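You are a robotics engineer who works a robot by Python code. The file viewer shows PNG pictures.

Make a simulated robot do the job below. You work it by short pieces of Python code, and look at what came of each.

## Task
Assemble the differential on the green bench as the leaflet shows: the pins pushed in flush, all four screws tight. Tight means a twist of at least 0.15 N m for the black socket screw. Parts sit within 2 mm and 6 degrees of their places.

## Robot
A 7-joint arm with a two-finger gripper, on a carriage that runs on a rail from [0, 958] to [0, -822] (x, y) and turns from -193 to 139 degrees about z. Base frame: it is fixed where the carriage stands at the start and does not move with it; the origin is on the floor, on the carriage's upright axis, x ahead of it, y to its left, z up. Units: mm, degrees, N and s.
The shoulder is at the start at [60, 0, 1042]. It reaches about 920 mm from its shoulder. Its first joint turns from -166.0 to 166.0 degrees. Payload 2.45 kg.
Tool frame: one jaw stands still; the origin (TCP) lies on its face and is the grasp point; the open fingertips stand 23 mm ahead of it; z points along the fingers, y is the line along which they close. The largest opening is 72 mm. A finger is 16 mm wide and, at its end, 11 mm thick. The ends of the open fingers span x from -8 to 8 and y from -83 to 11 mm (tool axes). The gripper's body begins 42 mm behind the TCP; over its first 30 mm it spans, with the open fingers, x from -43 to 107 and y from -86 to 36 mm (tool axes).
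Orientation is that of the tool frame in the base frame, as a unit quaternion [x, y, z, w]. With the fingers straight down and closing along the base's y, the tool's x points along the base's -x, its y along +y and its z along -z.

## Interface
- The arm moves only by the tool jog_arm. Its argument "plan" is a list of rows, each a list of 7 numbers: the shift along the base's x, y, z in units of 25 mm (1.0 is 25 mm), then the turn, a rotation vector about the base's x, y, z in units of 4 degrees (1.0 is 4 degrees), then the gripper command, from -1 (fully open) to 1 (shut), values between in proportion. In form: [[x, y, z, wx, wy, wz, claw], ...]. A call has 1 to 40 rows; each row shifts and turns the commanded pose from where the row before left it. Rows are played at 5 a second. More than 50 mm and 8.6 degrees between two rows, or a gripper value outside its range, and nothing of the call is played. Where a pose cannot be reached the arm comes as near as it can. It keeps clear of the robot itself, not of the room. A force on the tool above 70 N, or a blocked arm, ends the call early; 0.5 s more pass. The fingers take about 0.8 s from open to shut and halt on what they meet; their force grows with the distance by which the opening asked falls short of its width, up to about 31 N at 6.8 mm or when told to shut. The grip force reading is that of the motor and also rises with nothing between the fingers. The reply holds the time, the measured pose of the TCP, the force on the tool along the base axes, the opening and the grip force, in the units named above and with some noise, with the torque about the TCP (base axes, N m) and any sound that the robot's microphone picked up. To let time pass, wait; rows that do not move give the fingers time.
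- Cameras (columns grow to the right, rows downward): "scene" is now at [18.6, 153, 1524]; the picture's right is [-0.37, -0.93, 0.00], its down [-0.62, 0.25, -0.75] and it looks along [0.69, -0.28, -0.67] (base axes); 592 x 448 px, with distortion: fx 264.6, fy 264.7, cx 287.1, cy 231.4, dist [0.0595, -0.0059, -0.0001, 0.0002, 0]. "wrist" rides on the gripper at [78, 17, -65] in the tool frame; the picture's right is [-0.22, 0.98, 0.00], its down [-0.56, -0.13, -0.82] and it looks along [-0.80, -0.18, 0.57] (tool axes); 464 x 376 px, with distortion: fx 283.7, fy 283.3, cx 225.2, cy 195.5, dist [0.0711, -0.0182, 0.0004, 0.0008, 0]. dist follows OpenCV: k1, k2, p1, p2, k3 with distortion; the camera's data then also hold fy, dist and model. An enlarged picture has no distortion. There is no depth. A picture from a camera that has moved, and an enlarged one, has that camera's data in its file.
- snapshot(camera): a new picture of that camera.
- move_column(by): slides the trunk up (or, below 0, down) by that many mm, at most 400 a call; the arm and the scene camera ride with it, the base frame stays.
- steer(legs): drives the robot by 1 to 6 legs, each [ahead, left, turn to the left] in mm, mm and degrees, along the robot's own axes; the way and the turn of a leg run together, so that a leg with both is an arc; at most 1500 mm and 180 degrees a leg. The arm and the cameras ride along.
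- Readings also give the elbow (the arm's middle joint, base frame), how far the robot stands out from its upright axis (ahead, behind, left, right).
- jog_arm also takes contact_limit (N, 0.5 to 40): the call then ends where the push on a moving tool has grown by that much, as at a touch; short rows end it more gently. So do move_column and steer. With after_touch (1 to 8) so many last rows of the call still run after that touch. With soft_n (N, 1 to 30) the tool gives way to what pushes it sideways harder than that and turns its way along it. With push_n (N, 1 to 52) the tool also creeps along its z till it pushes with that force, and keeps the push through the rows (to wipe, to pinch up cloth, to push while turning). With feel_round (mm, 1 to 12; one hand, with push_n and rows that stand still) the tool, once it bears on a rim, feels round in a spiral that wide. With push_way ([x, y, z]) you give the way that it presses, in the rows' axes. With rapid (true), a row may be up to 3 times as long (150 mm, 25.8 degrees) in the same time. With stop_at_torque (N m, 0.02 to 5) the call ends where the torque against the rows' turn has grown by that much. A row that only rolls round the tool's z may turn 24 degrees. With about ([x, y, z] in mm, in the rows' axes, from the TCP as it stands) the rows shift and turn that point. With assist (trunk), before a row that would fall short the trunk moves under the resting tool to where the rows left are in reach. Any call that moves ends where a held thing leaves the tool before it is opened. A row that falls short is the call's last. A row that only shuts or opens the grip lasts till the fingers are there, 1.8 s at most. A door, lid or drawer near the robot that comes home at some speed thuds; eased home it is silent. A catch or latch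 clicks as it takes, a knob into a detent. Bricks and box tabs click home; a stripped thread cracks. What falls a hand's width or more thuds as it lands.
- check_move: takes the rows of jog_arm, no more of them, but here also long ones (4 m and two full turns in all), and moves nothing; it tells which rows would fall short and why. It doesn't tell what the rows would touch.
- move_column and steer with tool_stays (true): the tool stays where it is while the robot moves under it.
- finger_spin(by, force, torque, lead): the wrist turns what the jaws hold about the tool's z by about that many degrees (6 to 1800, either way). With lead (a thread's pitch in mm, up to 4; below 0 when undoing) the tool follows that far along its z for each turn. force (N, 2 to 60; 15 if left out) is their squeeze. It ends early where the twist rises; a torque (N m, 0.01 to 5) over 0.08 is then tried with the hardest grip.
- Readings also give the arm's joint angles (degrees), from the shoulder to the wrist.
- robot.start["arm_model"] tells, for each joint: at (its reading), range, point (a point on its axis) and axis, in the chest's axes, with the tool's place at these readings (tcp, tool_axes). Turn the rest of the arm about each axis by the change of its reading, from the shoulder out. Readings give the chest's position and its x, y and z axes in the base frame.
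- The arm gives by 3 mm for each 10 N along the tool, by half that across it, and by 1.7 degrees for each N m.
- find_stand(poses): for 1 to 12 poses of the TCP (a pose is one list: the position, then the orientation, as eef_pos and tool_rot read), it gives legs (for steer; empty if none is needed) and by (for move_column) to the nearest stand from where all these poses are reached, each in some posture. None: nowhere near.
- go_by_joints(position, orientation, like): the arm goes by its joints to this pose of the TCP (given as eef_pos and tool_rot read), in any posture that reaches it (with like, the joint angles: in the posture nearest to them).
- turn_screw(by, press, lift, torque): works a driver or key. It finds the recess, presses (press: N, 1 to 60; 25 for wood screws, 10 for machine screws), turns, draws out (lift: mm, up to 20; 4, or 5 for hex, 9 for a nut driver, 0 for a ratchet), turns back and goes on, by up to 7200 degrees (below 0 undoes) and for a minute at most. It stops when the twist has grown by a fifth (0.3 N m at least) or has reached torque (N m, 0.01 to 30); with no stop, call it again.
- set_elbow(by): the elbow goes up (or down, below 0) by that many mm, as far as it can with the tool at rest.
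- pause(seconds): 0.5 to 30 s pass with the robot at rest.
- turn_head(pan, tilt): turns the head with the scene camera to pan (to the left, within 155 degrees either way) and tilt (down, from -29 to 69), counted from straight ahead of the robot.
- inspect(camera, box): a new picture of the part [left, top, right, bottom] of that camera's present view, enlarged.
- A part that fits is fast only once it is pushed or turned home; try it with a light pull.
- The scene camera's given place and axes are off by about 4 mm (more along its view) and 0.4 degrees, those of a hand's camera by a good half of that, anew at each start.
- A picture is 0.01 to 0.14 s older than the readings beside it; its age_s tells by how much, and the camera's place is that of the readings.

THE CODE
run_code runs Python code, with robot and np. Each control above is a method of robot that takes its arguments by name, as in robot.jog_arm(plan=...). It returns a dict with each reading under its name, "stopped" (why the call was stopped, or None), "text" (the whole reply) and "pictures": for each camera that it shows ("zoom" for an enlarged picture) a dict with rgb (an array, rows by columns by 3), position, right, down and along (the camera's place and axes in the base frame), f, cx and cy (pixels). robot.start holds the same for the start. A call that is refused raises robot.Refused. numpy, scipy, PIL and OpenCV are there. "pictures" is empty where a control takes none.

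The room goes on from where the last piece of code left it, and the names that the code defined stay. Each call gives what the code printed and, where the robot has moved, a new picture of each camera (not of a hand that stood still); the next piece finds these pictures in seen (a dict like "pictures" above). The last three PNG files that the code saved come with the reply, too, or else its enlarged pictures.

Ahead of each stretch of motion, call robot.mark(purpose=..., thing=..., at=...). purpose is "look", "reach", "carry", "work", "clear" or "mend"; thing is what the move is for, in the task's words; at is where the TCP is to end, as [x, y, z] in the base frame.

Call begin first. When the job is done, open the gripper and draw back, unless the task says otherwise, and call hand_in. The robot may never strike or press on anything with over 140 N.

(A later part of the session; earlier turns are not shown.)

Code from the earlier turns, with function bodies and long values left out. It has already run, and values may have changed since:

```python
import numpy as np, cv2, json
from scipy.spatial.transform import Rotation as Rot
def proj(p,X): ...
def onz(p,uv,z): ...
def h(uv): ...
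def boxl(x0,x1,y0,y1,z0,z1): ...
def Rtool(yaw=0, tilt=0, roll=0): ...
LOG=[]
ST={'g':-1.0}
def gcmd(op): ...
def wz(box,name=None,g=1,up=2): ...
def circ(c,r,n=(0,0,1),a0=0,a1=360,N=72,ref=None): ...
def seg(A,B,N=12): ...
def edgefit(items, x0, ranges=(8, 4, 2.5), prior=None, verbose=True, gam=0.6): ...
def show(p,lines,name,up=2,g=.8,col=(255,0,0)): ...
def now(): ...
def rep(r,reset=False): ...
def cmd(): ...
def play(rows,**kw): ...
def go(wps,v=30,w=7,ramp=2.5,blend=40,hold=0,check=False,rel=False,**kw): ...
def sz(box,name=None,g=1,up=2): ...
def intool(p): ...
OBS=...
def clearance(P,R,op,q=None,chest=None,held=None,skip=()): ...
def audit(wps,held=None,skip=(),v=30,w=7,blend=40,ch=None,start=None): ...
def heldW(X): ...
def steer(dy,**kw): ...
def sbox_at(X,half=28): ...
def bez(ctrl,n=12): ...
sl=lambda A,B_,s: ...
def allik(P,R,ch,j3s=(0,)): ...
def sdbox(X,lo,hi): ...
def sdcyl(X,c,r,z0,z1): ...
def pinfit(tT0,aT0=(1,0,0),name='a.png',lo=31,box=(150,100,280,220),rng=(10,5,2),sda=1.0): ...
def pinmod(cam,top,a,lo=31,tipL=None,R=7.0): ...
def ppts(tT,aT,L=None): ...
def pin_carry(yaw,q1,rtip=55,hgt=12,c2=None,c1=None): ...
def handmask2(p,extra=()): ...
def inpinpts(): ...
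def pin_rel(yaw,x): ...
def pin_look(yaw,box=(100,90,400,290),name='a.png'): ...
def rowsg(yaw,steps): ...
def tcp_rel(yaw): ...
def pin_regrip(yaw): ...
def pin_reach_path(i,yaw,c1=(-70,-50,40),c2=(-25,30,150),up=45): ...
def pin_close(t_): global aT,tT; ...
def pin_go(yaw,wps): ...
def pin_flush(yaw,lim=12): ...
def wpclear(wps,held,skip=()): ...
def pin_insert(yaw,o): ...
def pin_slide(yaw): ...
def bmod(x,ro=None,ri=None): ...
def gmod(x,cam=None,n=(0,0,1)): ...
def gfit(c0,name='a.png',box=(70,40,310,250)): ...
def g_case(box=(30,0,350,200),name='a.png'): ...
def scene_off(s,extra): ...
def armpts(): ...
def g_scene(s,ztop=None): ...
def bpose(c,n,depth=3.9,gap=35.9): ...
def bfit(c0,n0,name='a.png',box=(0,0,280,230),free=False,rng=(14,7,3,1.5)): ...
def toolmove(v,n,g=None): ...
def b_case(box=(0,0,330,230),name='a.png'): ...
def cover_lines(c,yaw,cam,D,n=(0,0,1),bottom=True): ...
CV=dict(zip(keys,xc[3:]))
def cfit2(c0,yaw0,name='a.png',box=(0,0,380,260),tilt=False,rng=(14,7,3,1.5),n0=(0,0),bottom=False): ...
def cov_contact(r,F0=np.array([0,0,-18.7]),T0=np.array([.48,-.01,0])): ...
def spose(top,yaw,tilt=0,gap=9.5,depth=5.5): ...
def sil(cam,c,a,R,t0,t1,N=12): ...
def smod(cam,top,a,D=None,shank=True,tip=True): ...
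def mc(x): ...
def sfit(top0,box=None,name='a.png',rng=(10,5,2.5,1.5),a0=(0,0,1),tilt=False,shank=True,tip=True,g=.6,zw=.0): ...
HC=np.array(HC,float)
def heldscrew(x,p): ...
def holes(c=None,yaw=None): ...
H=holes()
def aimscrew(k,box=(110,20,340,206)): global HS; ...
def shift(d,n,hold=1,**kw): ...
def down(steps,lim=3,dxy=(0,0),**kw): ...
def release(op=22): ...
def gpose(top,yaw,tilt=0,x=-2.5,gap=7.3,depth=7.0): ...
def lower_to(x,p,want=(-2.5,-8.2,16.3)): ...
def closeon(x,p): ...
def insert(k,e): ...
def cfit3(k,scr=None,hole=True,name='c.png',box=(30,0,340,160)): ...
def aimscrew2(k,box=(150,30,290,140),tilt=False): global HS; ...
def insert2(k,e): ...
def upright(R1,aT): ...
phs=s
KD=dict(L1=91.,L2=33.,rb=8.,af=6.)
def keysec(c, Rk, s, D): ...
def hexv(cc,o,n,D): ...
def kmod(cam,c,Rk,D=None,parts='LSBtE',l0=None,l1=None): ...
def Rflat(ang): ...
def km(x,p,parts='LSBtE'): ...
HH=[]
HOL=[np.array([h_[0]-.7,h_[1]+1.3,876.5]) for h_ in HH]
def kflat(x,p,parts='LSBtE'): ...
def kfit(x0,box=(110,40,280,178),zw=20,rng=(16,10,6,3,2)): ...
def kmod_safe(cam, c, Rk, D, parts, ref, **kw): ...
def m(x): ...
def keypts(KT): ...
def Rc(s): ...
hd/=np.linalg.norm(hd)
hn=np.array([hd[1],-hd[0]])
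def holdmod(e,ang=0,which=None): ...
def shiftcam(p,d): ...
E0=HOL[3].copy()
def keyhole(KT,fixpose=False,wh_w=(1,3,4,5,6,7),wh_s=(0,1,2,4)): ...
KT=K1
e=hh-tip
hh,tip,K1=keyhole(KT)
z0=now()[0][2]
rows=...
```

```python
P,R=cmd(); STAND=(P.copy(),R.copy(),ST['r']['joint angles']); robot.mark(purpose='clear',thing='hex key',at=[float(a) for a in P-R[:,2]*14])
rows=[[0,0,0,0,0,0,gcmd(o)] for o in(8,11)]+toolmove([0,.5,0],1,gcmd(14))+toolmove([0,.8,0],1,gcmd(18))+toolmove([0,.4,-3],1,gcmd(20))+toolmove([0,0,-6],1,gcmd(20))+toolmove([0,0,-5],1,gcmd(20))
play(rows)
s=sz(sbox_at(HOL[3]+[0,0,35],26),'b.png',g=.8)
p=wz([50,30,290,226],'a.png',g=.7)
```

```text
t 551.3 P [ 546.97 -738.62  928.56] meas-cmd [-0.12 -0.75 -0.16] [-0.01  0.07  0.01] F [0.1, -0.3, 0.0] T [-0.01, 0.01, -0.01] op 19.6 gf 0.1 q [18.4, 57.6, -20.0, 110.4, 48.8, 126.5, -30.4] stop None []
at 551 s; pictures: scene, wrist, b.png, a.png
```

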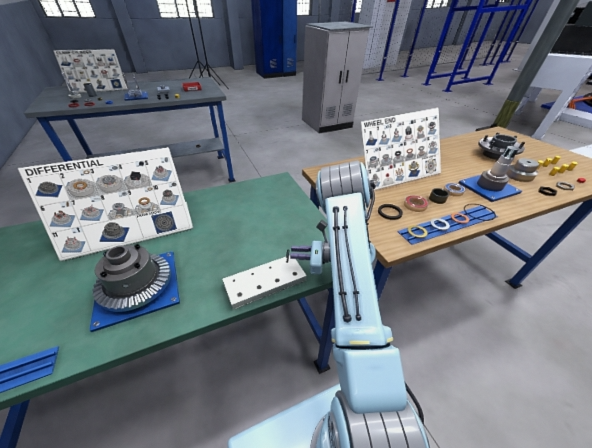

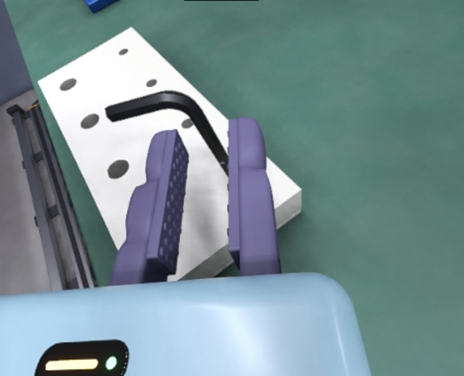

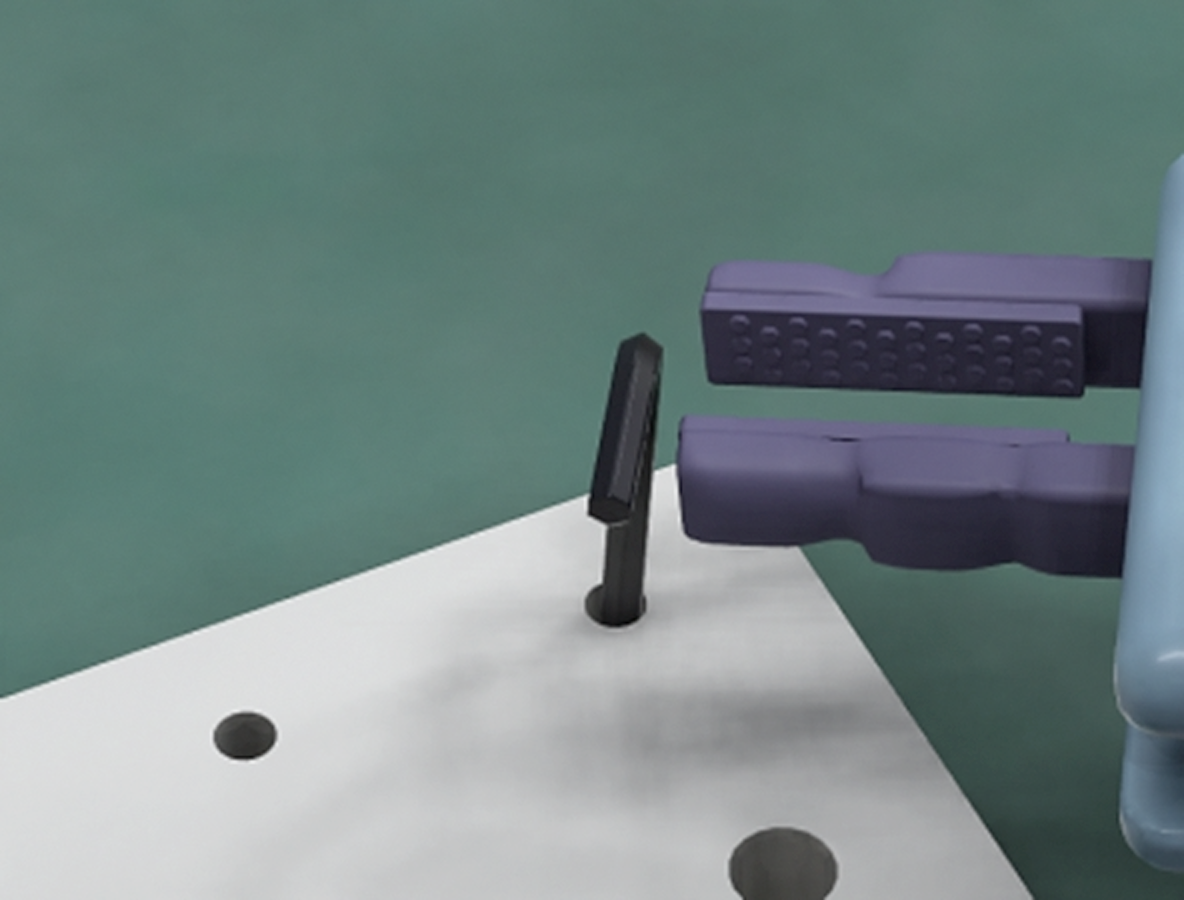

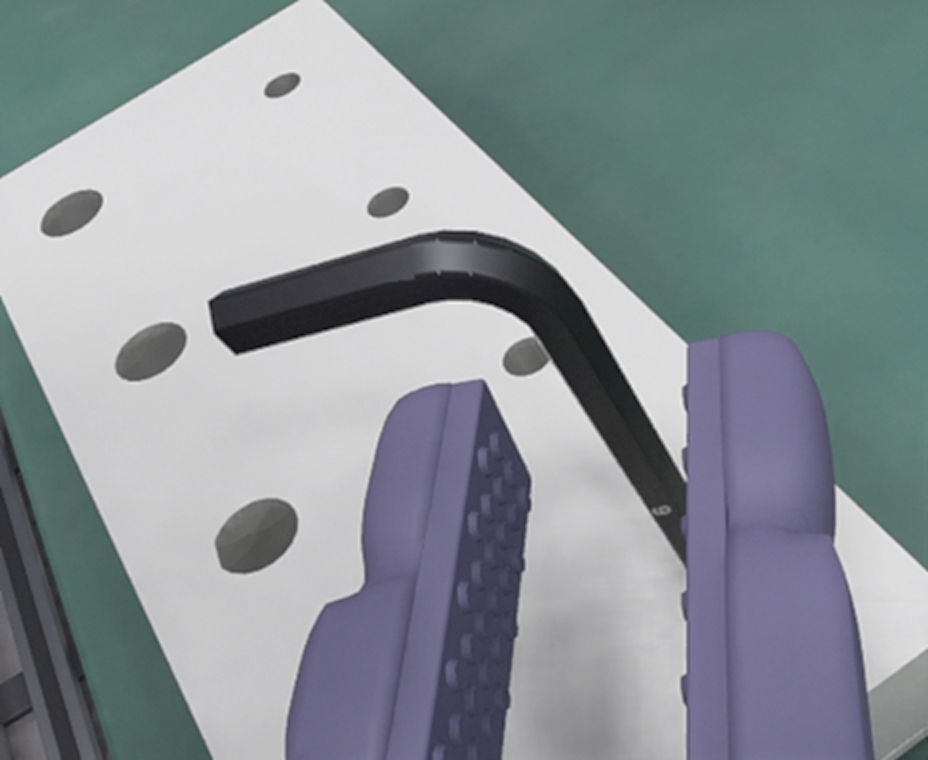

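```python
def frame(u,w): u=np.array(u,float); u/=np.linalg.norm(u); w=np.array(w,float); w-=u*(w@u); w/=np.linalg.norm(w); return np.c_[u,w,np.cross(u,w)]
def keystand(c,Rk,wbox,wh_w,wh_s=(0,1,2,4),kbox=None,sparts='LSE',wparts='LSBE',l1w=60,rng=(14,8,4,2,1.5),usescene=True):
    P,R=now(); pw=wz(wbox)
    def fat(X): return np.vstack([X+d for d in([6,0,0],[-6,0,0],[0,6,0],[0,-6,0],[0,0,6],[0,0,-6])])
    kp=keypts((c,Rk)); pw['mask']=handmask2(pw,[fat(kp[:7]),fat(kp[10:])])
    xw=edgefit([(pw,lambda x:holdmod(x[:3],x[3],wh_w))],np.r_[E0,0],(14,8,4,2),prior=lambda x:x[3]*1)
    pw['mask']=handmask2(pw); off=xw[:3]-E0; c=c+off
    def pose(x): return c+x[:3],Rot.from_rotvec(np.radians(x[3:6])).as_matrix()@Rk
    pk=wz(kbox) if kbox else pw; pk['mask']=handmask2(pk)
    mw=lambda x:kmod_safe(pk['position'],*pose(x),KD,wparts,(c,Rk),l1=l1w); items=[(pk,mw)]
    if usescene:
        ps=sz(sbox_at(HOL[3]+[-10,30,35],38))
        xs=edgefit([(ps,lambda x:holdmod(np.r_[x[:2],876.5],0,wh_s))],E0[:2],(14,8,4,2)); xs=np.r_[xs,876.5]
        ps2=shiftcam(sz(sbox_at(HOL[3]+[0,0,35],24)),xw[:3]-xs)
        ms=lambda x:kmod_safe(ps2['position'],*pose(x),KD,sparts,(c,Rk),l0=45,l1=62); items.append((ps2,ms))
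    def pr(x):
        c1,Rk1=pose(x); tip=c1+Rk1[:,0]*90; rim=c1+Rk1[:,0]*68
        return np.r_[x[:3]*.1,x[3:6]*.1,(tip[2]-(xw[2]-22))*.5,(tip[:2]+rim[:2]-2*xw[:2])*1.0]
    x=edgefit(items,np.zeros(6),rng,prior=pr)
    show(pk,mw(x)+(holdmod(xw[:3],xw[3],wh_w) if not kbox else []),'a.png',g=.7)
    if usescene: show(ps2,ms(x),'b.png',g=.7)
    c1,Rk1=pose(x); print('hole',xw[:3],'corner',c1,'tip-hole',c1+Rk1[:,0]*90-xw[:3],'u',Rk1[:,0].round(3),'w',Rk1[:,1].round(3),'in tool',R.T@(c1-P),R.T@(c1+Rk1[:,0]*90-P),(R.T@Rk1[:,1]).round(3))
    return c1,Rk1,off
KD.update(L2=32.2,rb=9.4,af=5.9)
w0=np.array([-.866,.5,0]); n0=np.array([-.5,-.866,0]); up=np.array([0,0,1.])+w0*.065+n0*.045
Rk=frame(-up,w0); c=E0+[0,0,-11]-Rk[:,0]*79
c1,Rk1,off=keystand(c,Rk,[50,30,290,226],(1,3,4,5,6,7))
```

```text
fit [ 559.02 -703.56  875.44    0.23] n 103 med 0.01
fit [ 559.85 -706.65] n 96 med 0.28
fit [-3.11 -0.18  0.24  0.09 -2.59 -0.75] n 191 med 0.25
hole [ 559.02 -703.56  875.44] corner [ 549.71 -704.25  943.44] tip-hole [  1.82  -0.09 -21.31] u [ 0.12  0.01 -0.99] w [-0.85  0.51 -0.1 ] in tool [ 17.47 -14.94  29.7 ] [-70.93  -5.25  43.55] [-0.1  -0.99  0.03]
at 551 s; pictures: a.png, b.png
```

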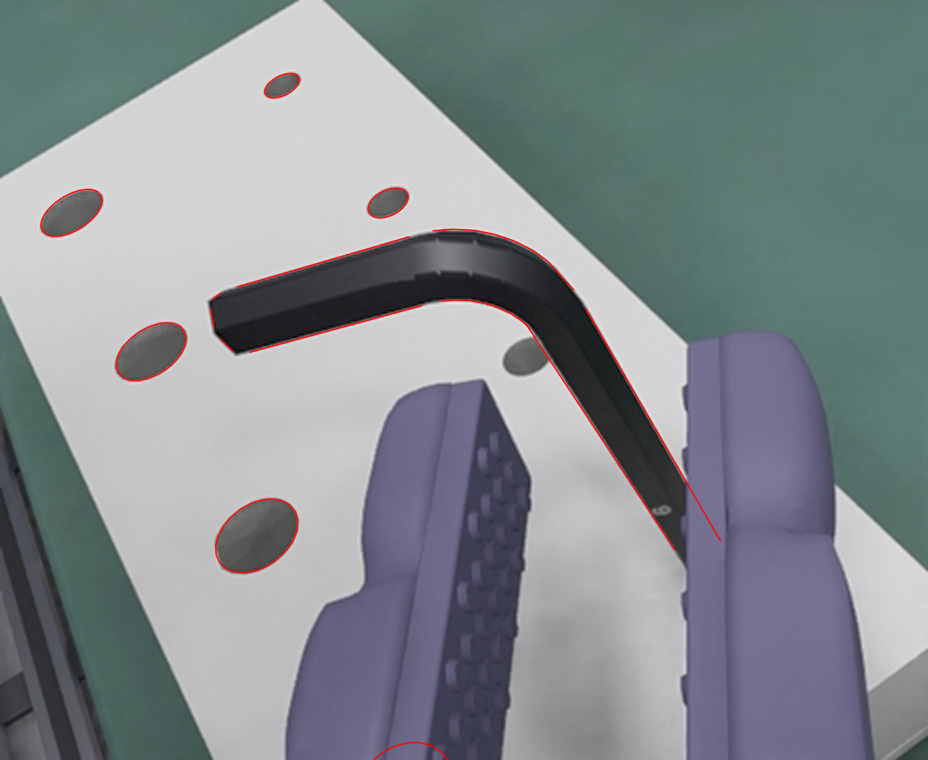

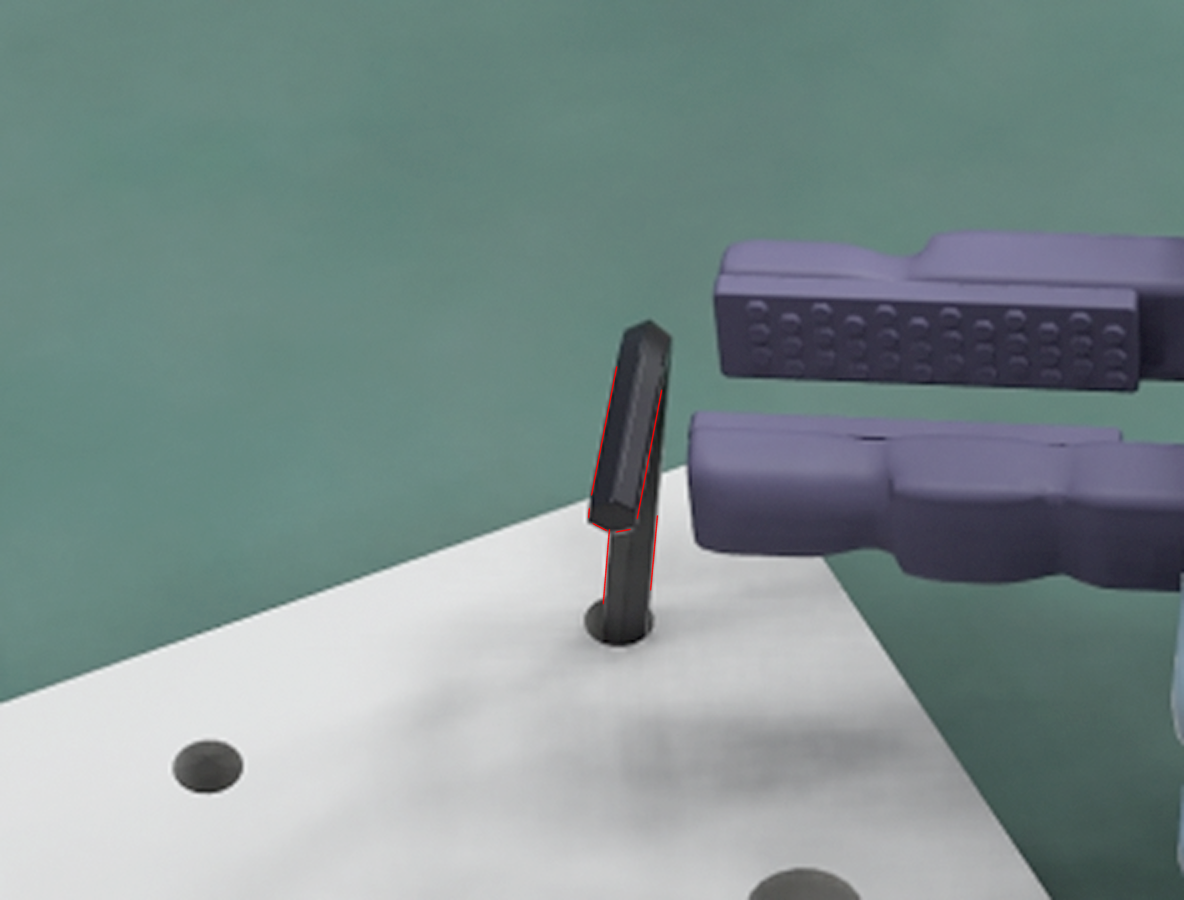

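```python
KS=(c1-off*np.array([.5,.5,0]),Rk1)
kp_=np.vstack([seg(KS[0],KS[0]+Rk1[:,0]*70,30),seg(KS[0],KS[0]+Rk1[:,1]*32,14)])
OBS['key']=lambda X:np.linalg.norm(X[:,None]-kp_[None],axis=2).min(1)-3.5
R3=np.c_[Rk1[:,1],np.cross(Rk1[:,0],Rk1[:,1]),Rk1[:,0]]; print(np.linalg.det(R3))
Pg=KS[0]-R3@np.array([-1,-4.5,-12]); Ph=KS[0]-R3@np.array([-1,-8,35]); print(Pg,Ph)
P,R=cmd(); Pa=P-R[:,2]*4+[0,0,14]
B=bez([P,P-R[:,2]*14+[0,0,45],Ph+[-5,-20,25],Ph],16)
Rv=Rtool(330,0); dR=R3@Rv.T
def Rc2(s): return sl(np.eye(3),dR,s)@Rtool(240+90*s,85*(1-s))
wps=[(b,Rc2(min(1,(i+.5)/14.5))) for i,b in enumerate(B)]
print([ (clearance(w[0],w[1],20)['finger'],clearance(w[0],w[1],20)['body'][1]) for w in wps])
audit(wps,v=28,w=8,blend=12)
```

```text
1.0000000000000004
[ 552.24 -700.18  931.74] [ 548.21 -697.49  978.62]
[(('key', 6.2), 45.8), (('key', 10.3), 60.3), (('key', 11.2), 74.2), (('key', 12.6), 77.6), (('key', 14.1), 79.0), (('key', 15.1), 80.1), (('key', 16.3), 81.0), (('key', 16.9), 81.8), (('key', 17.5), 82.5), (('key', 18.1), 83.1), (('key', 18.4), 83.5), (('key', 18.2), 83.2), (('key', 17.7), 82.4), (('key', 15.7), 80.7), (('key', 13.3), 77.7), (('key', 10.9), 73.6)]
19 rows; maxstep [2. 2. 0. 3. 4. 9. 5.] ikerr 0.0 minJ6 40.0 end [ -7.  31. -20. 111.  11.  40.  -6.] 
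 {'finger': ('key', 5.7, 0), 'body': ('holder', 38.4, 0), 'wrist': ('bench', 44.8, 0), 'arm': ('bench', 48.8, 0)}
every row is in reach
at 551 s; pictures: scene, wrist
```

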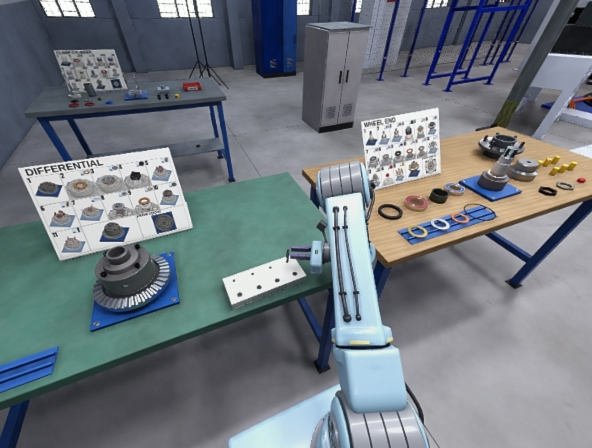

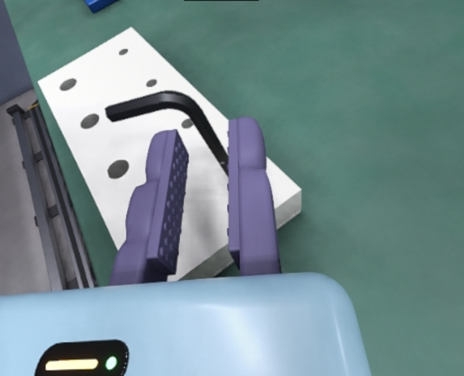

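```python
robot.mark(purpose='reach',thing='hex key',at=[float(a) for a in Pg])
B=bez([P,P-R[:,2]*22+[0,0,55],Ph+[-5,-22,42],Ph],16)
wps=[(b,Rc2(min(1,max(0,i)/14))) for i,b in enumerate(B)]
print([clearance(w[0],w[1],20)['finger'][1] for w in wps])
go(wps,v=24,w=7.5,blend=12,ramp=3,hold=1)
p=wz([0,0,464,376],'c.png',g=.8,up=1)
```

```text
[6.8, 12.3, 15.7, 18.4, 21.2, 23.5, 25.5, 26.9, 27.9, 28.3, 28.2, 26.9, 24.9, 21.0, 16.1, 10.9]
t 555.9 P [ 547.25 -697.62  978.78] meas-cmd [-1.21 -0.16  0.21] [-0.21  0.24 -0.08] F [0.1, 0.7, 0.2] T [-0.01, -0.04, 0.03] op 19.6 gf 0.0 q [-23.6, 36.6, -43.3, 110.9, 28.7, 47.9, -25.4] stop None []
at 556 s; pictures: scene, wrist, c.png
```

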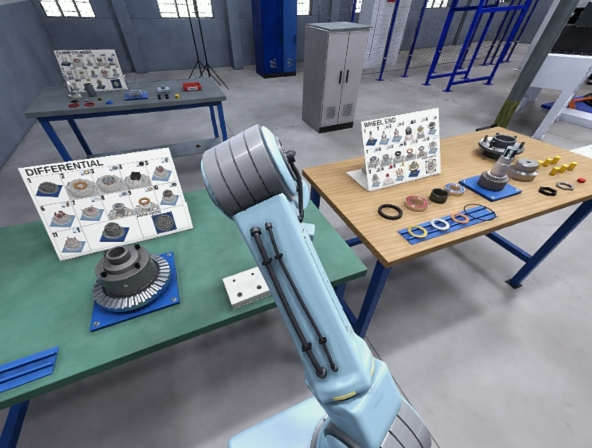

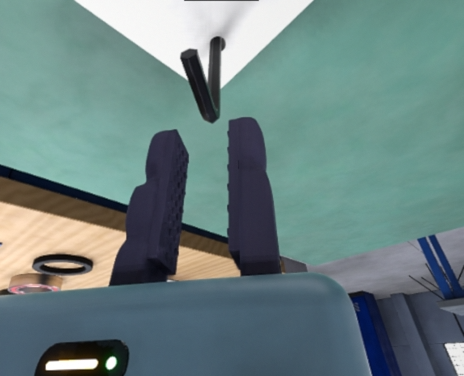

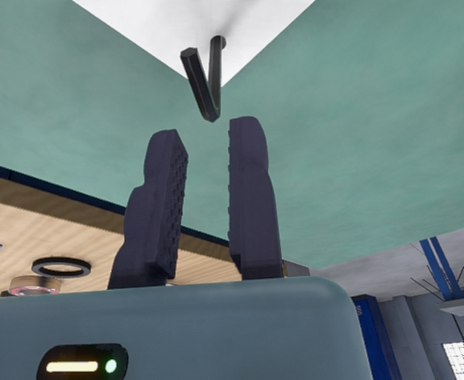

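```python
ck=c1-off   # corner relative to E0 frame
HCOR=[onz(phs,h(uv),876.5)-np.r_[HH[3][:2],876.5]+E0 for uv in[(71,378),(866,101),(1093,345)]]
def kfit2(box=(130,10,300,150),rng=(16,10,5,3,1.5),d0=(0,0,0),rot=2,parts='LSE',hole=True):
    p=wz(box); p['mask']=handmask2(p)
    def pose(x): return ck+x[:3],Rot.from_rotvec(np.radians(x[3:6])).as_matrix()@Rk1
    def m(x):
        L=kmod_safe(p['position'],*pose(x),KD,parts,(ck,Rk1),l0=25,l1=62)
        if hole:
            a,b,c=HCOR; L+=[seg(b+(a-b)*.07,b+(a-b)*.2,10)+x[:3],seg(b+(c-b)*.15,b+(c-b)*.45,10)+x[:3],circ(E0+x[:3],4.37,a0=-80,a1=30,N=10)]
        return L
    x=edgefit([(p,m)],np.r_[d0,0,0,0],rng,prior=lambda x:np.r_[x[3:6]*rot,(x[2]-d0[2])*.5]); show(p,m(x),'a.png',g=.6)
    c,Rk=pose(x); print('in tool corner',p['R'].T@(c-p['P']),'tip',p['R'].T@(c+Rk[:,0]*90-p['P']),'w',(p['R'].T@Rk[:,1]).round(3)); return x,p['R'].T@(c-p['P'])
x,ct=kfit2()
```

```text
fit [ 0.23 -1.76  0.91 -2.09 -1.18  0.03] n 119 med 0.24
in tool corner [-2.98 -9.01 33.34] tip [ -6.38 -10.35 123.26] w [ 1.   -0.01  0.04]
at 556 s; pictures: a.png
```

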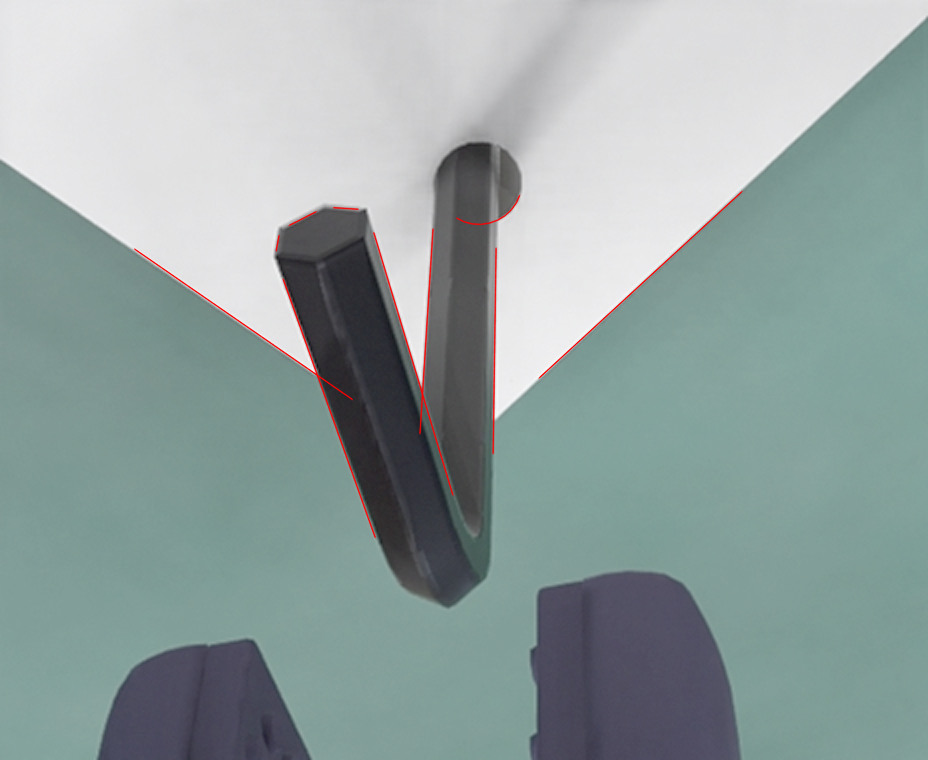

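```python
P,R=now(); Rk2=Rot.from_rotvec(np.radians(x[3:6]*.55)).as_matrix()@Rk1; c2=P+R@(ct+[.3,.3,.3])
R3=np.c_[Rk2[:,1],np.cross(Rk2[:,0],Rk2[:,1]),Rk2[:,0]]
Pg=c2-R3@np.array([-1.2,-5.0,-12]); Pm=c2-R3@np.array([-1.2,-6.5,15])
go([(Pm,R3),(Pg,R3)],v=11,w=2,blend=6,ramp=2,hold=1,rel=True)
x,ct=kfit2(box=(120,40,320,210),d0=x[:3],parts='LSE',rot=4)
```

```text
t 557.8 P [ 552.78 -701.94  932.84] meas-cmd [-0.31 -0.52 -0.47] [-0.15  0.02 -0.15] F [-0.1, -0.5, -0.2] T [0.0, -0.02, 0.01] op 19.6 gf 0.1 q [-19.8, 40.7, -38.3, 112.1, 36.6, 40.0, -28.3] stop None []
fit [ 1.15 -2.03 -0.08 -1.44 -0.8  -0.02] n 85 med 0.24
in tool corner [ -1.78  -5.07 -11.76] tip [-1.98 -5.52 78.24] w [ 1. -0.  0.]
at 558 s; pictures: scene, wrist, a.png
```

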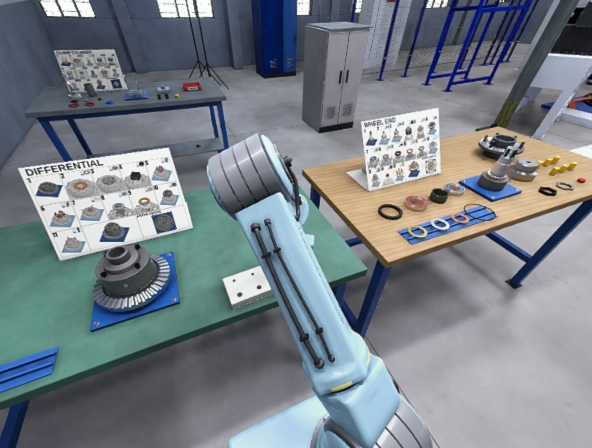

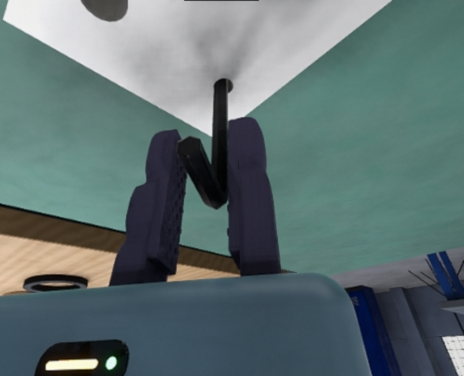

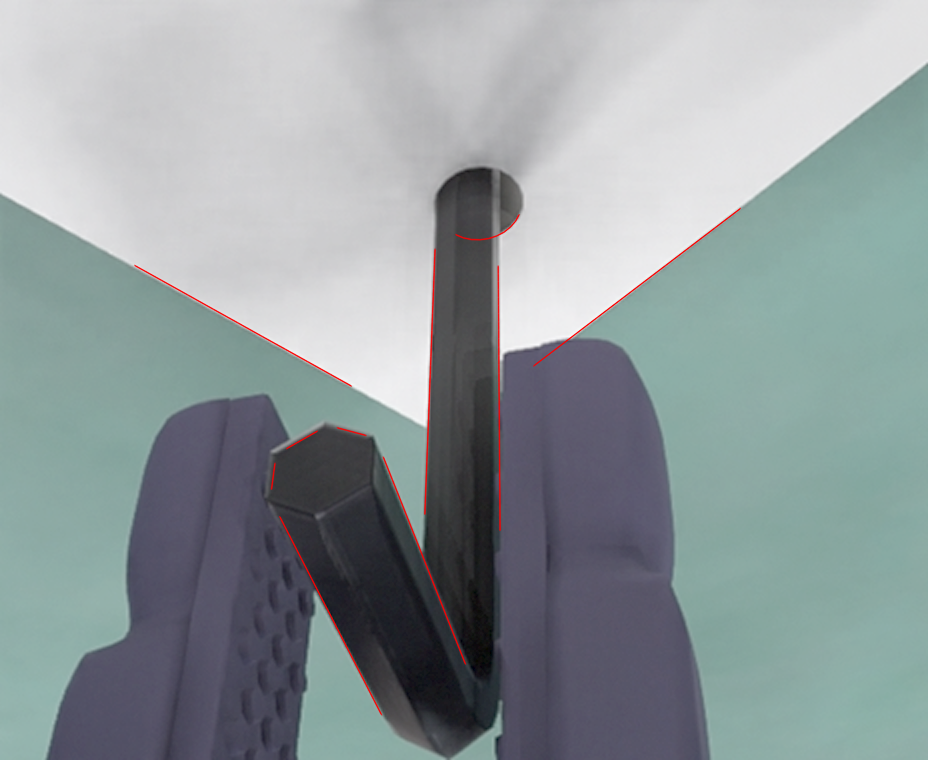

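```python
rows=toolmove([0,-.9,0],1,gcmd(14))+toolmove([0,-.7,0],1,gcmd(10))+[[0,0,0,0,0,0,g] for g in(gcmd(7),gcmd(4),1,1)]
play(rows); OBS.pop('key')
p=wz([120,40,320,210],'a.png',g=.6)
```

```text
t 564.7 P [ 552.3  -703.54  932.78] meas-cmd [ 0.16 -0.7  -0.34] [-0.03 -0.03 -0.11] F [-0.2, 0.8, 0.6] T [0.0, -0.01, 0.01] op 5.8 gf 5.3 q [-19.6, 40.5, -38.2, 112.5, 36.8, 39.7, -28.6] stop None ['mean force: [0.07, 0.25, 0.02]']
at 565 s; pictures: scene, wrist, a.png
```

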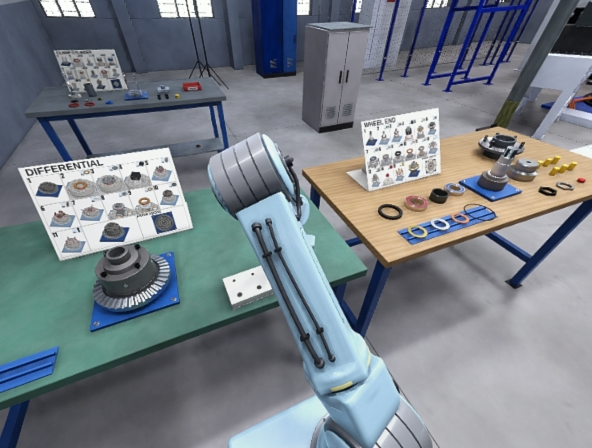

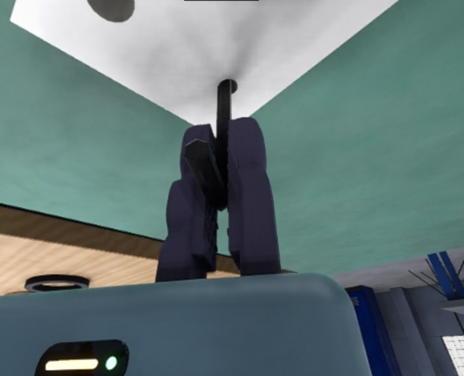

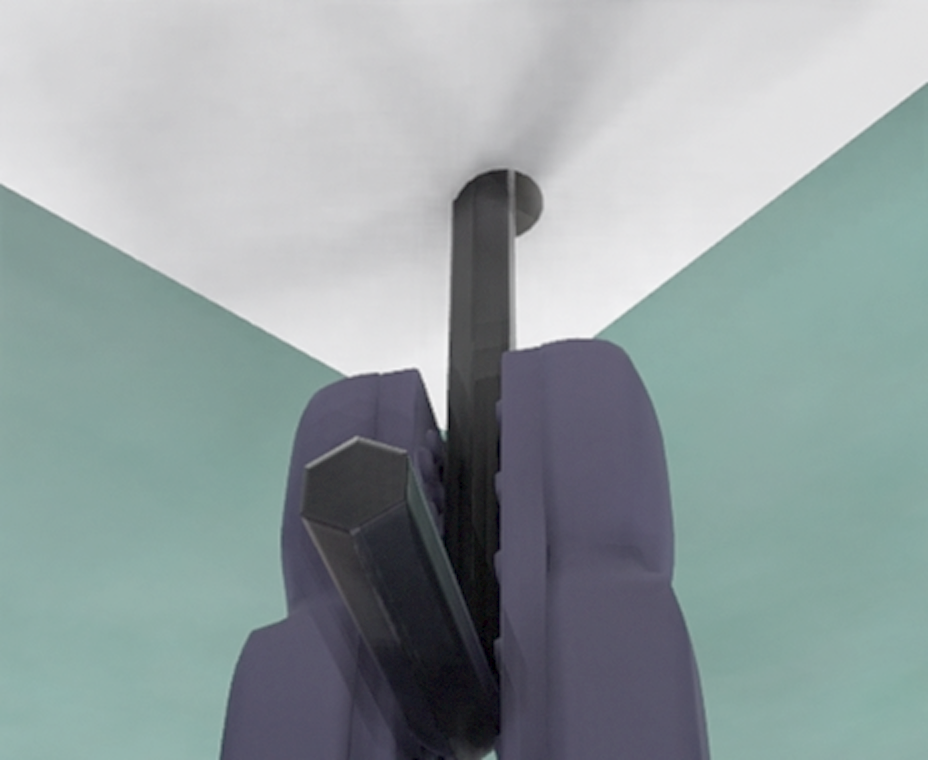

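```python
print(ST['r']['text']); r=robot.snapshot(camera='wrist'); print(r['text'][:800])
for r_,*_ in LOG[-400:]:
    if r_.get('opening') is not None and r_['opening']<9: print(r_['time'],r_['opening'],r_['grasp_force'],end=' | ')
```

```text
time: 564.7
eef_pos: [552.2, -703.6, 933.2]
tool_rot: [0.265, 0.962, 0.013, 0.068]
ft_force: [-0.2, 0.8, 0.6]
mean force: [0.07, 0.25, 0.02]
torque: [0.0, -0.01, 0.01]
opening: 5.8
grasp_force: 5.3
joint angles: [-19.6, 40.5, -38.2, 112.5, 36.8, 39.7, -28.6]
elbow: [337.3, -560.9, 1338.9]
joints allow a turn about the tool's z of: [280.0, -230.0]
trunk travel left (down, up): [-534.0, 56.0]
robot x, y, heading: [1.5, -639.7, 0.1]
stands out: [589.0, 228.0, 1804.0, 396.0]
chest position: [0.8, -635.3, 1050.5]
chest axes: [[1.0, 0.0009, 0.0], [-0.0009, 1.0, 0.0], [0.0, 0.0, 1.0]]
head pan, tilt: [-21.9, 41.7]
taken
189.5 0.1 24.2 | 192.7 0.1 24.6 | 193.9 0.1 24.3 | 217.6 0.0 24.7 | 220.6 0.0 24.3 | 244.5 0.0 22.8 | 247.6 0.0 24.5 | 274.1 0.2 24.0 | 276.5 0.2 24.8 | 304.3 0.2 22.6 | 307.4 0.2 22.9 | 335.0 0.2 22.9 | 338.7 0.2 22.2 | 362.9 0.1 24.1 | 366.4 0.1 25.3 | 394.6 0.0 22.4 | 398.3 0.0 24.8 | 539.2 7.5 25.4 | 544.1 7.5 24.8 | 545.3 7.5 25.1 | 548.7 7.5 25.0 | 564.7 5.8 5.3 |
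at 565 s; pictures: none, as the robot has not moved
```

```python
rep(robot.pause(seconds=0.5))
```

```text
t 565.2 P [ 552.3  -703.56  932.77] meas-cmd [ 0.13 -0.6  -0.29] [-0.02 -0.03 -0.1 ] F [-0.1, -0.4, -0.2] T [0.03, 0.0, 0.0] op 5.8 gf 6.3 q [-19.6, 40.5, -38.2, 112.5, 36.8, 39.7, -28.6] stop None ['mean force: [0.12, 0.25, -0.31]']
at 565 s; pictures: scene, wrist
```

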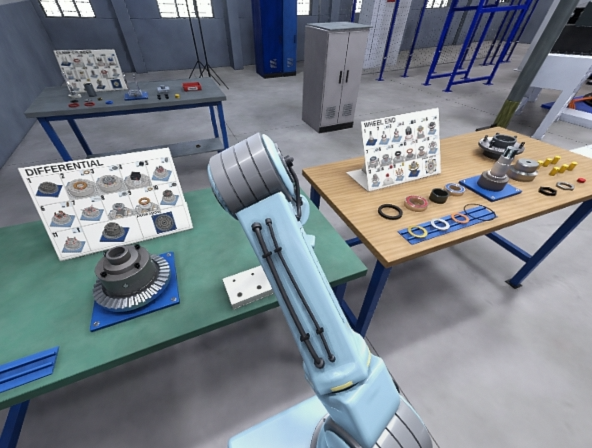

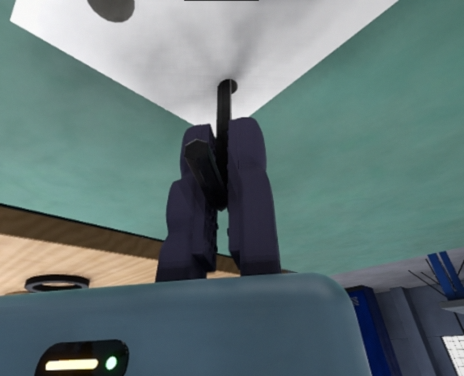

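```python
robot.mark(purpose='mend',thing='hex key',at=[float(a) for a in now()[0]])
play([[0,0,0,0,0,0,gcmd(10)],[0,0,0,0,0,0,1]])
p=wz([120,40,320,210],'a.png',g=.6)
```

```text
t 566.4 P [ 552.22 -703.62  932.76] meas-cmd [ 0.01 -0.57 -0.24] [-0.03 -0.02 -0.09] F [0.3, -0.9, -0.3] T [0.02, 0.03, 0.02] op 5.8 gf 30.4 q [-19.6, 40.5, -38.2, 112.5, 36.7, 39.7, -28.6] stop None ['mean force: [0.01, -0.02, -0.04]']
at 566 s; pictures: scene, wrist, a.png
```

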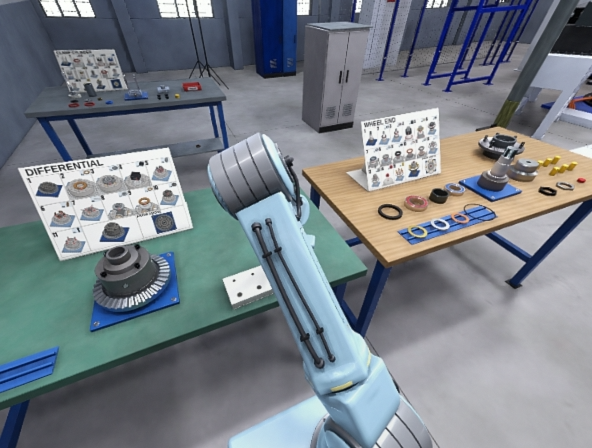

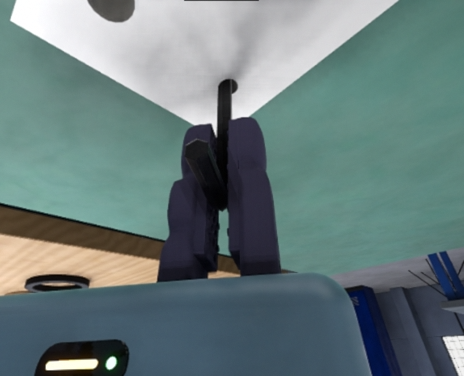

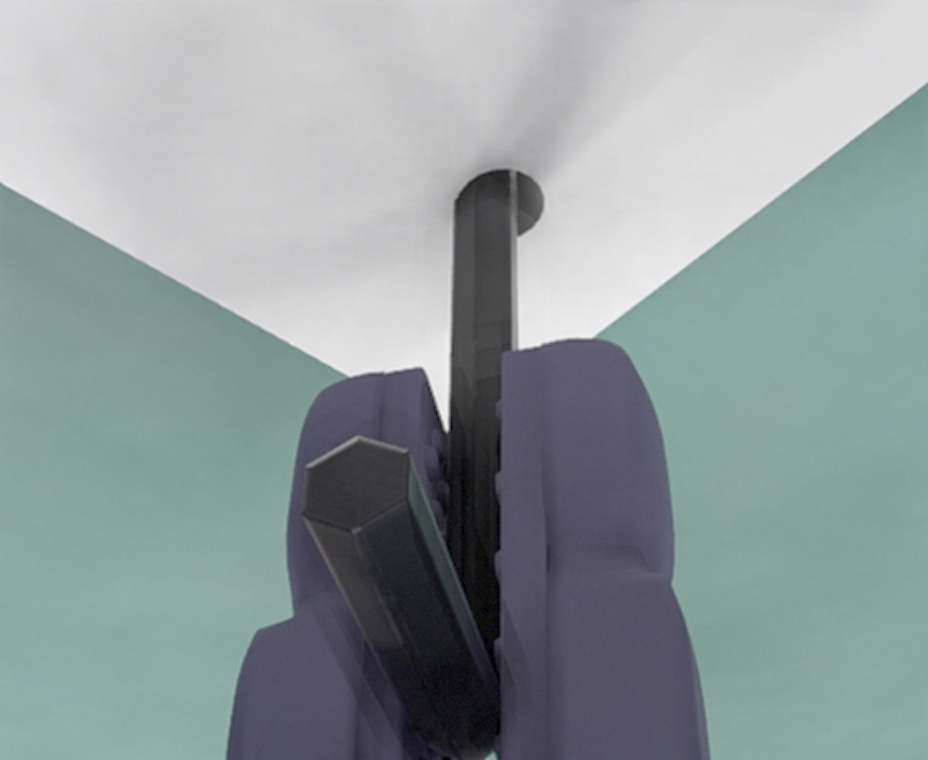

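```python
KT=(np.array([-1.8,-3.2,-11.8]),frame([0,0,1.],[1.,0,0])); ktip=KT[0]+KT[1][:,0]*90; heldK=keypts(KT)
RS=Rtool(-30); P,R=cmd(); GRIP2=(P.copy(),R.copy())
robot.mark(purpose='carry',thing='hex key',at=[float(a) for a in H['A']+[0,0,13+5]-RS@ktip])
Pa=P-R[:,2]*30; Pe=np.array([590,-668,1078.])
B=bez([Pa,Pa-R[:,2]*50,Pe+[-15,-20,-10],Pe],8)
wps=[(Pa,R)]+[(b,sl(R,RS,min(1,(i+1)/6))) for i,b in enumerate(B)]
go(wps,v=24,w=5,blend=10,ramp=4)
steer(330)
p=wz([150,30,290,145],'a.png',g=.6)
```

```text
t 568.9 P [ 590.32 -667.72 1077.57] meas-cmd [ 0.4   0.35 -0.53] [-0.07  0.01 -0.04] F [0.3, 0.2, -0.3] T [0.03, 0.02, 0.02] op 5.8 gf 30.0 q [-27.3, 36.6, -48.4, 90.7, 7.1, 77.9, -19.4] stop None []
t 571.3 P [ 590.07 -341.38 1077.16] meas-cmd [ 0.01 -3.43 -0.76] [ 0.01 -0.05 -0.07] F [0.5, -0.1, -0.2] T [0.04, 0.0, 0.01] op 5.8 gf 30.4 q [-27.3, 36.6, -48.4, 90.8, 7.2, 77.8, -19.4] stop None []
[1.8, -310.4, -0.1] [0.1, -309.2, 1050.1]
at 571 s; pictures: scene, wrist, a.png
```

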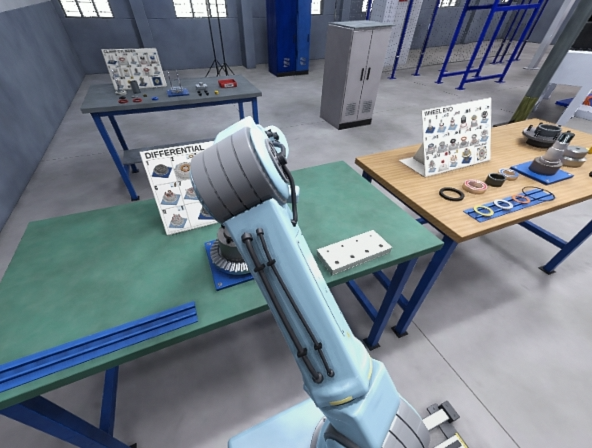

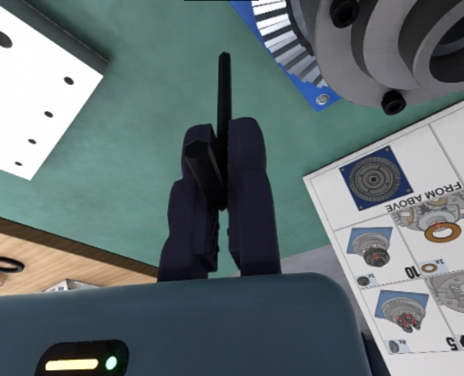

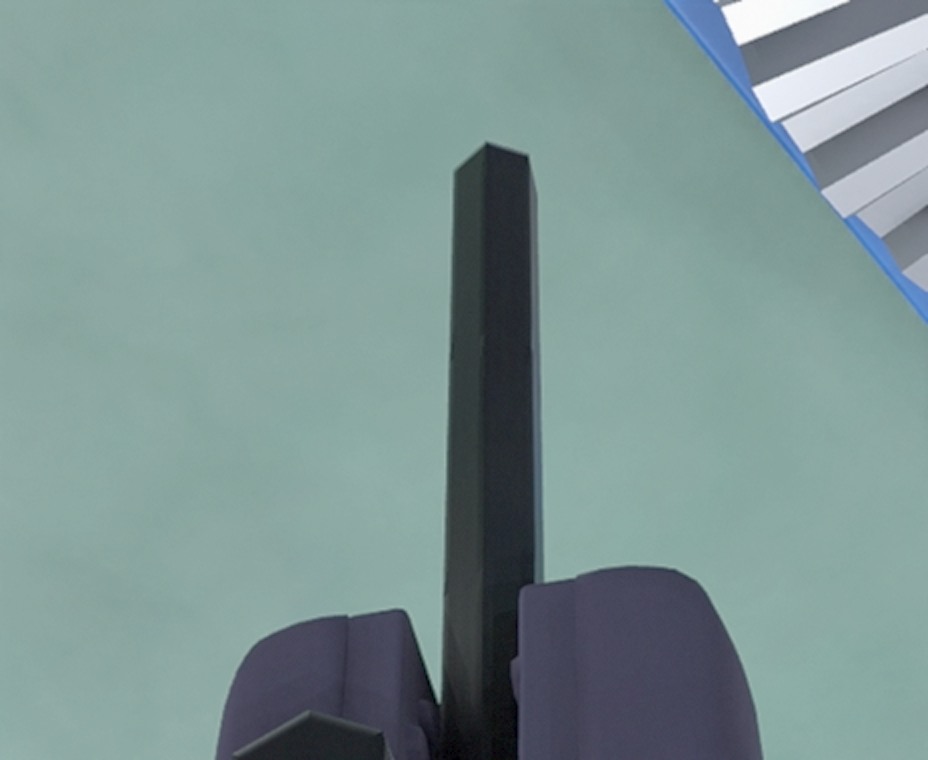

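```python
def keyinhand(KT,name='a.png',rng=(10,6,3,2,1.5),mask=()):
    p=wz([120,40,330,215]); pt=intool(p); pt['op']=p['op']
    mk=np.ones(p['rgb'].shape[:2],np.uint8); cv2.fillConvexPoly(mk,cv2.convexHull(proj(pt,np.vstack(boxl(-8.5,8.5,-.3,15,-45,23.5))).astype(np.int32)),0); pt['mask']=cv2.erode(mk,np.ones((5,5),np.uint8))
    c,Rk=KT
    def pose(x): return c+x[:3],Rot.from_rotvec(np.radians(x[3:6])).as_matrix()@Rk
    m=lambda x:kmod_safe(pt['position'],*pose(x),KD,'LStE',(c,Rk),l0=40)+[seg(*(hexv(*keysec(*pose(x),('S',KD['L2']),KD),pose(x)[1][:,2],KD)[[i,(i+1)%6]]),6)[1:-1] for i in range(6)]
    x=edgefit([(pt,m)],np.zeros(6),rng,prior=lambda x:x*[.3,1,.3,1,.3,1],gam=.4); show(pt,m(x),name,g=.5)
    K=pose(x); print('corner',K[0],'tip',K[0]+K[1][:,0]*KD['L1'],'u',K[1][:,0].round(3),'w',K[1][:,1].round(3)); return K
K=keyinhand(KT)
```

```text
fit [-0.08  0.29 -0.45 -0.02  1.98 -0.36] n 123 med 0.25
corner [ -1.88  -2.91 -12.25] tip [ 1.24 -2.89 77.69] u [0.04 0.   1.  ] w [ 1.   -0.01 -0.04]
at 571 s; pictures: a.png
```

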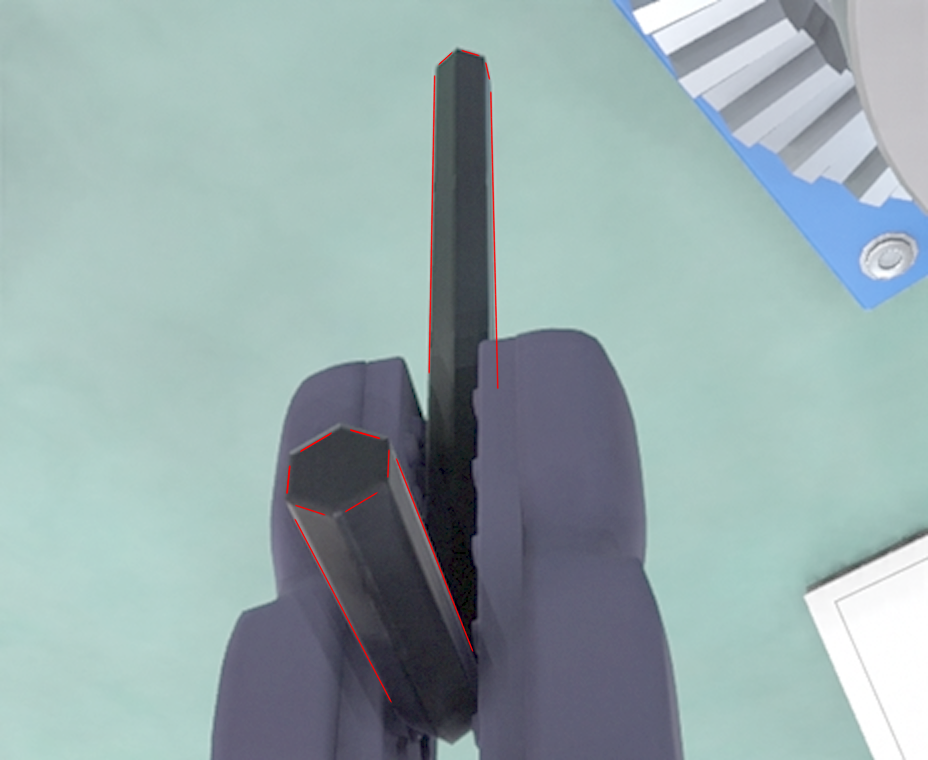

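```python
KT=K; ktip=KT[0]+KT[1][:,0]*90; heldK=keypts(KT)
def overscrew(k,hgt=7): return H[k]+[0,0,13+hgt]-RS@ktip
P,R=cmd(); Ph=overscrew('A')
B=bez([P,Ph+[-8,-12,14],Ph],6)
go([(b,RS) for b in B],v=16,w=3,blend=6,ramp=2.5,hold=1)
def headfit(top0,name='a.png',zw=1.0,rng=(16,10,5,2.5,1.5),withkey=True):
    P,R=now(); p0=wz([0,0,464,376]); c=proj(p0,top0[None])[0]; c[1]*=376/380.
    box=[int(c[0]-46),int(max(0,c[1]-32)),int(c[0]+46),int(max(0,c[1]-32))+75]; p=wz(box)
    kc,kR=P+R@KT[0],R@KT[1]; kk=np.vstack([hexv(*keysec(kc,kR,('L',t),KD),kR[:,2],dict(af=6.3)) for t in(30,90)])
    p['mask']=handmask2(p,[kk]); n=np.array([0,0,1.]); v=p['position']-top0; v[2]=0; v/=np.linalg.norm(v)
    m=lambda x:smod(p['position'],x[:3],n,shank=False,tip=False)+[circ(x[:3]-n*8,6.4,n,-45,45,12,v),circ(x[:3],6.15,n,-70,70,14,v)]
    x=edgefit([(p,m)],top0,rng,prior=lambda x:(x[2]-top0[2])*zw,gam=.45)
    tip=kc+kR[:,0]*90; show(p,m(x)+kmod(p['position'],kc,kR,KD,'Lt',l0=50)+[circ(np.r_[tip[:2],x[2]],3.0,N=24)],name,g=.5)
    print('head',x,'tip',tip,'err',x-tip); return x,tip
def covertop():
    p=wz([0,0,464,200]); p['mask']=handmask2(p,[heldW(np.vstack([heldK+[4,4,0],heldK-[4,4,0],heldK+[4,-4,0],heldK+[-4,4,0]]))]); n=np.array([0,0,1.])
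    def m(x):
        v=p['position']-x; v[2]=0; v/=np.linalg.norm(v)
        return [circ(x+n*CV['ht'],CV['rb'],n,N=60),circ(x+n*(CV['hf']-1),65.2,n,100,260,80,v)]
    x=edgefit([(p,m)],HC[:3].copy(),(14,7,3,1.5)); show(p,m(x),'c.png',g=.7); return x
xc=covertop(); hk=holes(xc)['A']; print(hk)
hx,tip=headfit(hk+[0,0,13])
```

```text
t 573.3 P [ 624.87 -288.23 1066.41] meas-cmd [0.88 0.54 1.27] [-0.05 -0.07 -0.07] F [-0.1, 0.2, -0.7] T [0.0, 0.0, 0.0] op 5.8 gf 30.2 q [-29.3, 41.3, -46.4, 83.5, 7.8, 80.8, -14.2] stop None []
fit [ 659.91 -252.72  939.71] n 117 med 0.24
[ 621.56 -291.27  967.71]
fit [ 621.48 -291.31  981.23] n 54 med 0.23
head [ 621.48 -291.31  981.23] tip [ 622.44 -290.18  988.71] err [-0.96 -1.13 -7.49]
at 573 s; pictures: scene, wrist, c.png, a.png
```

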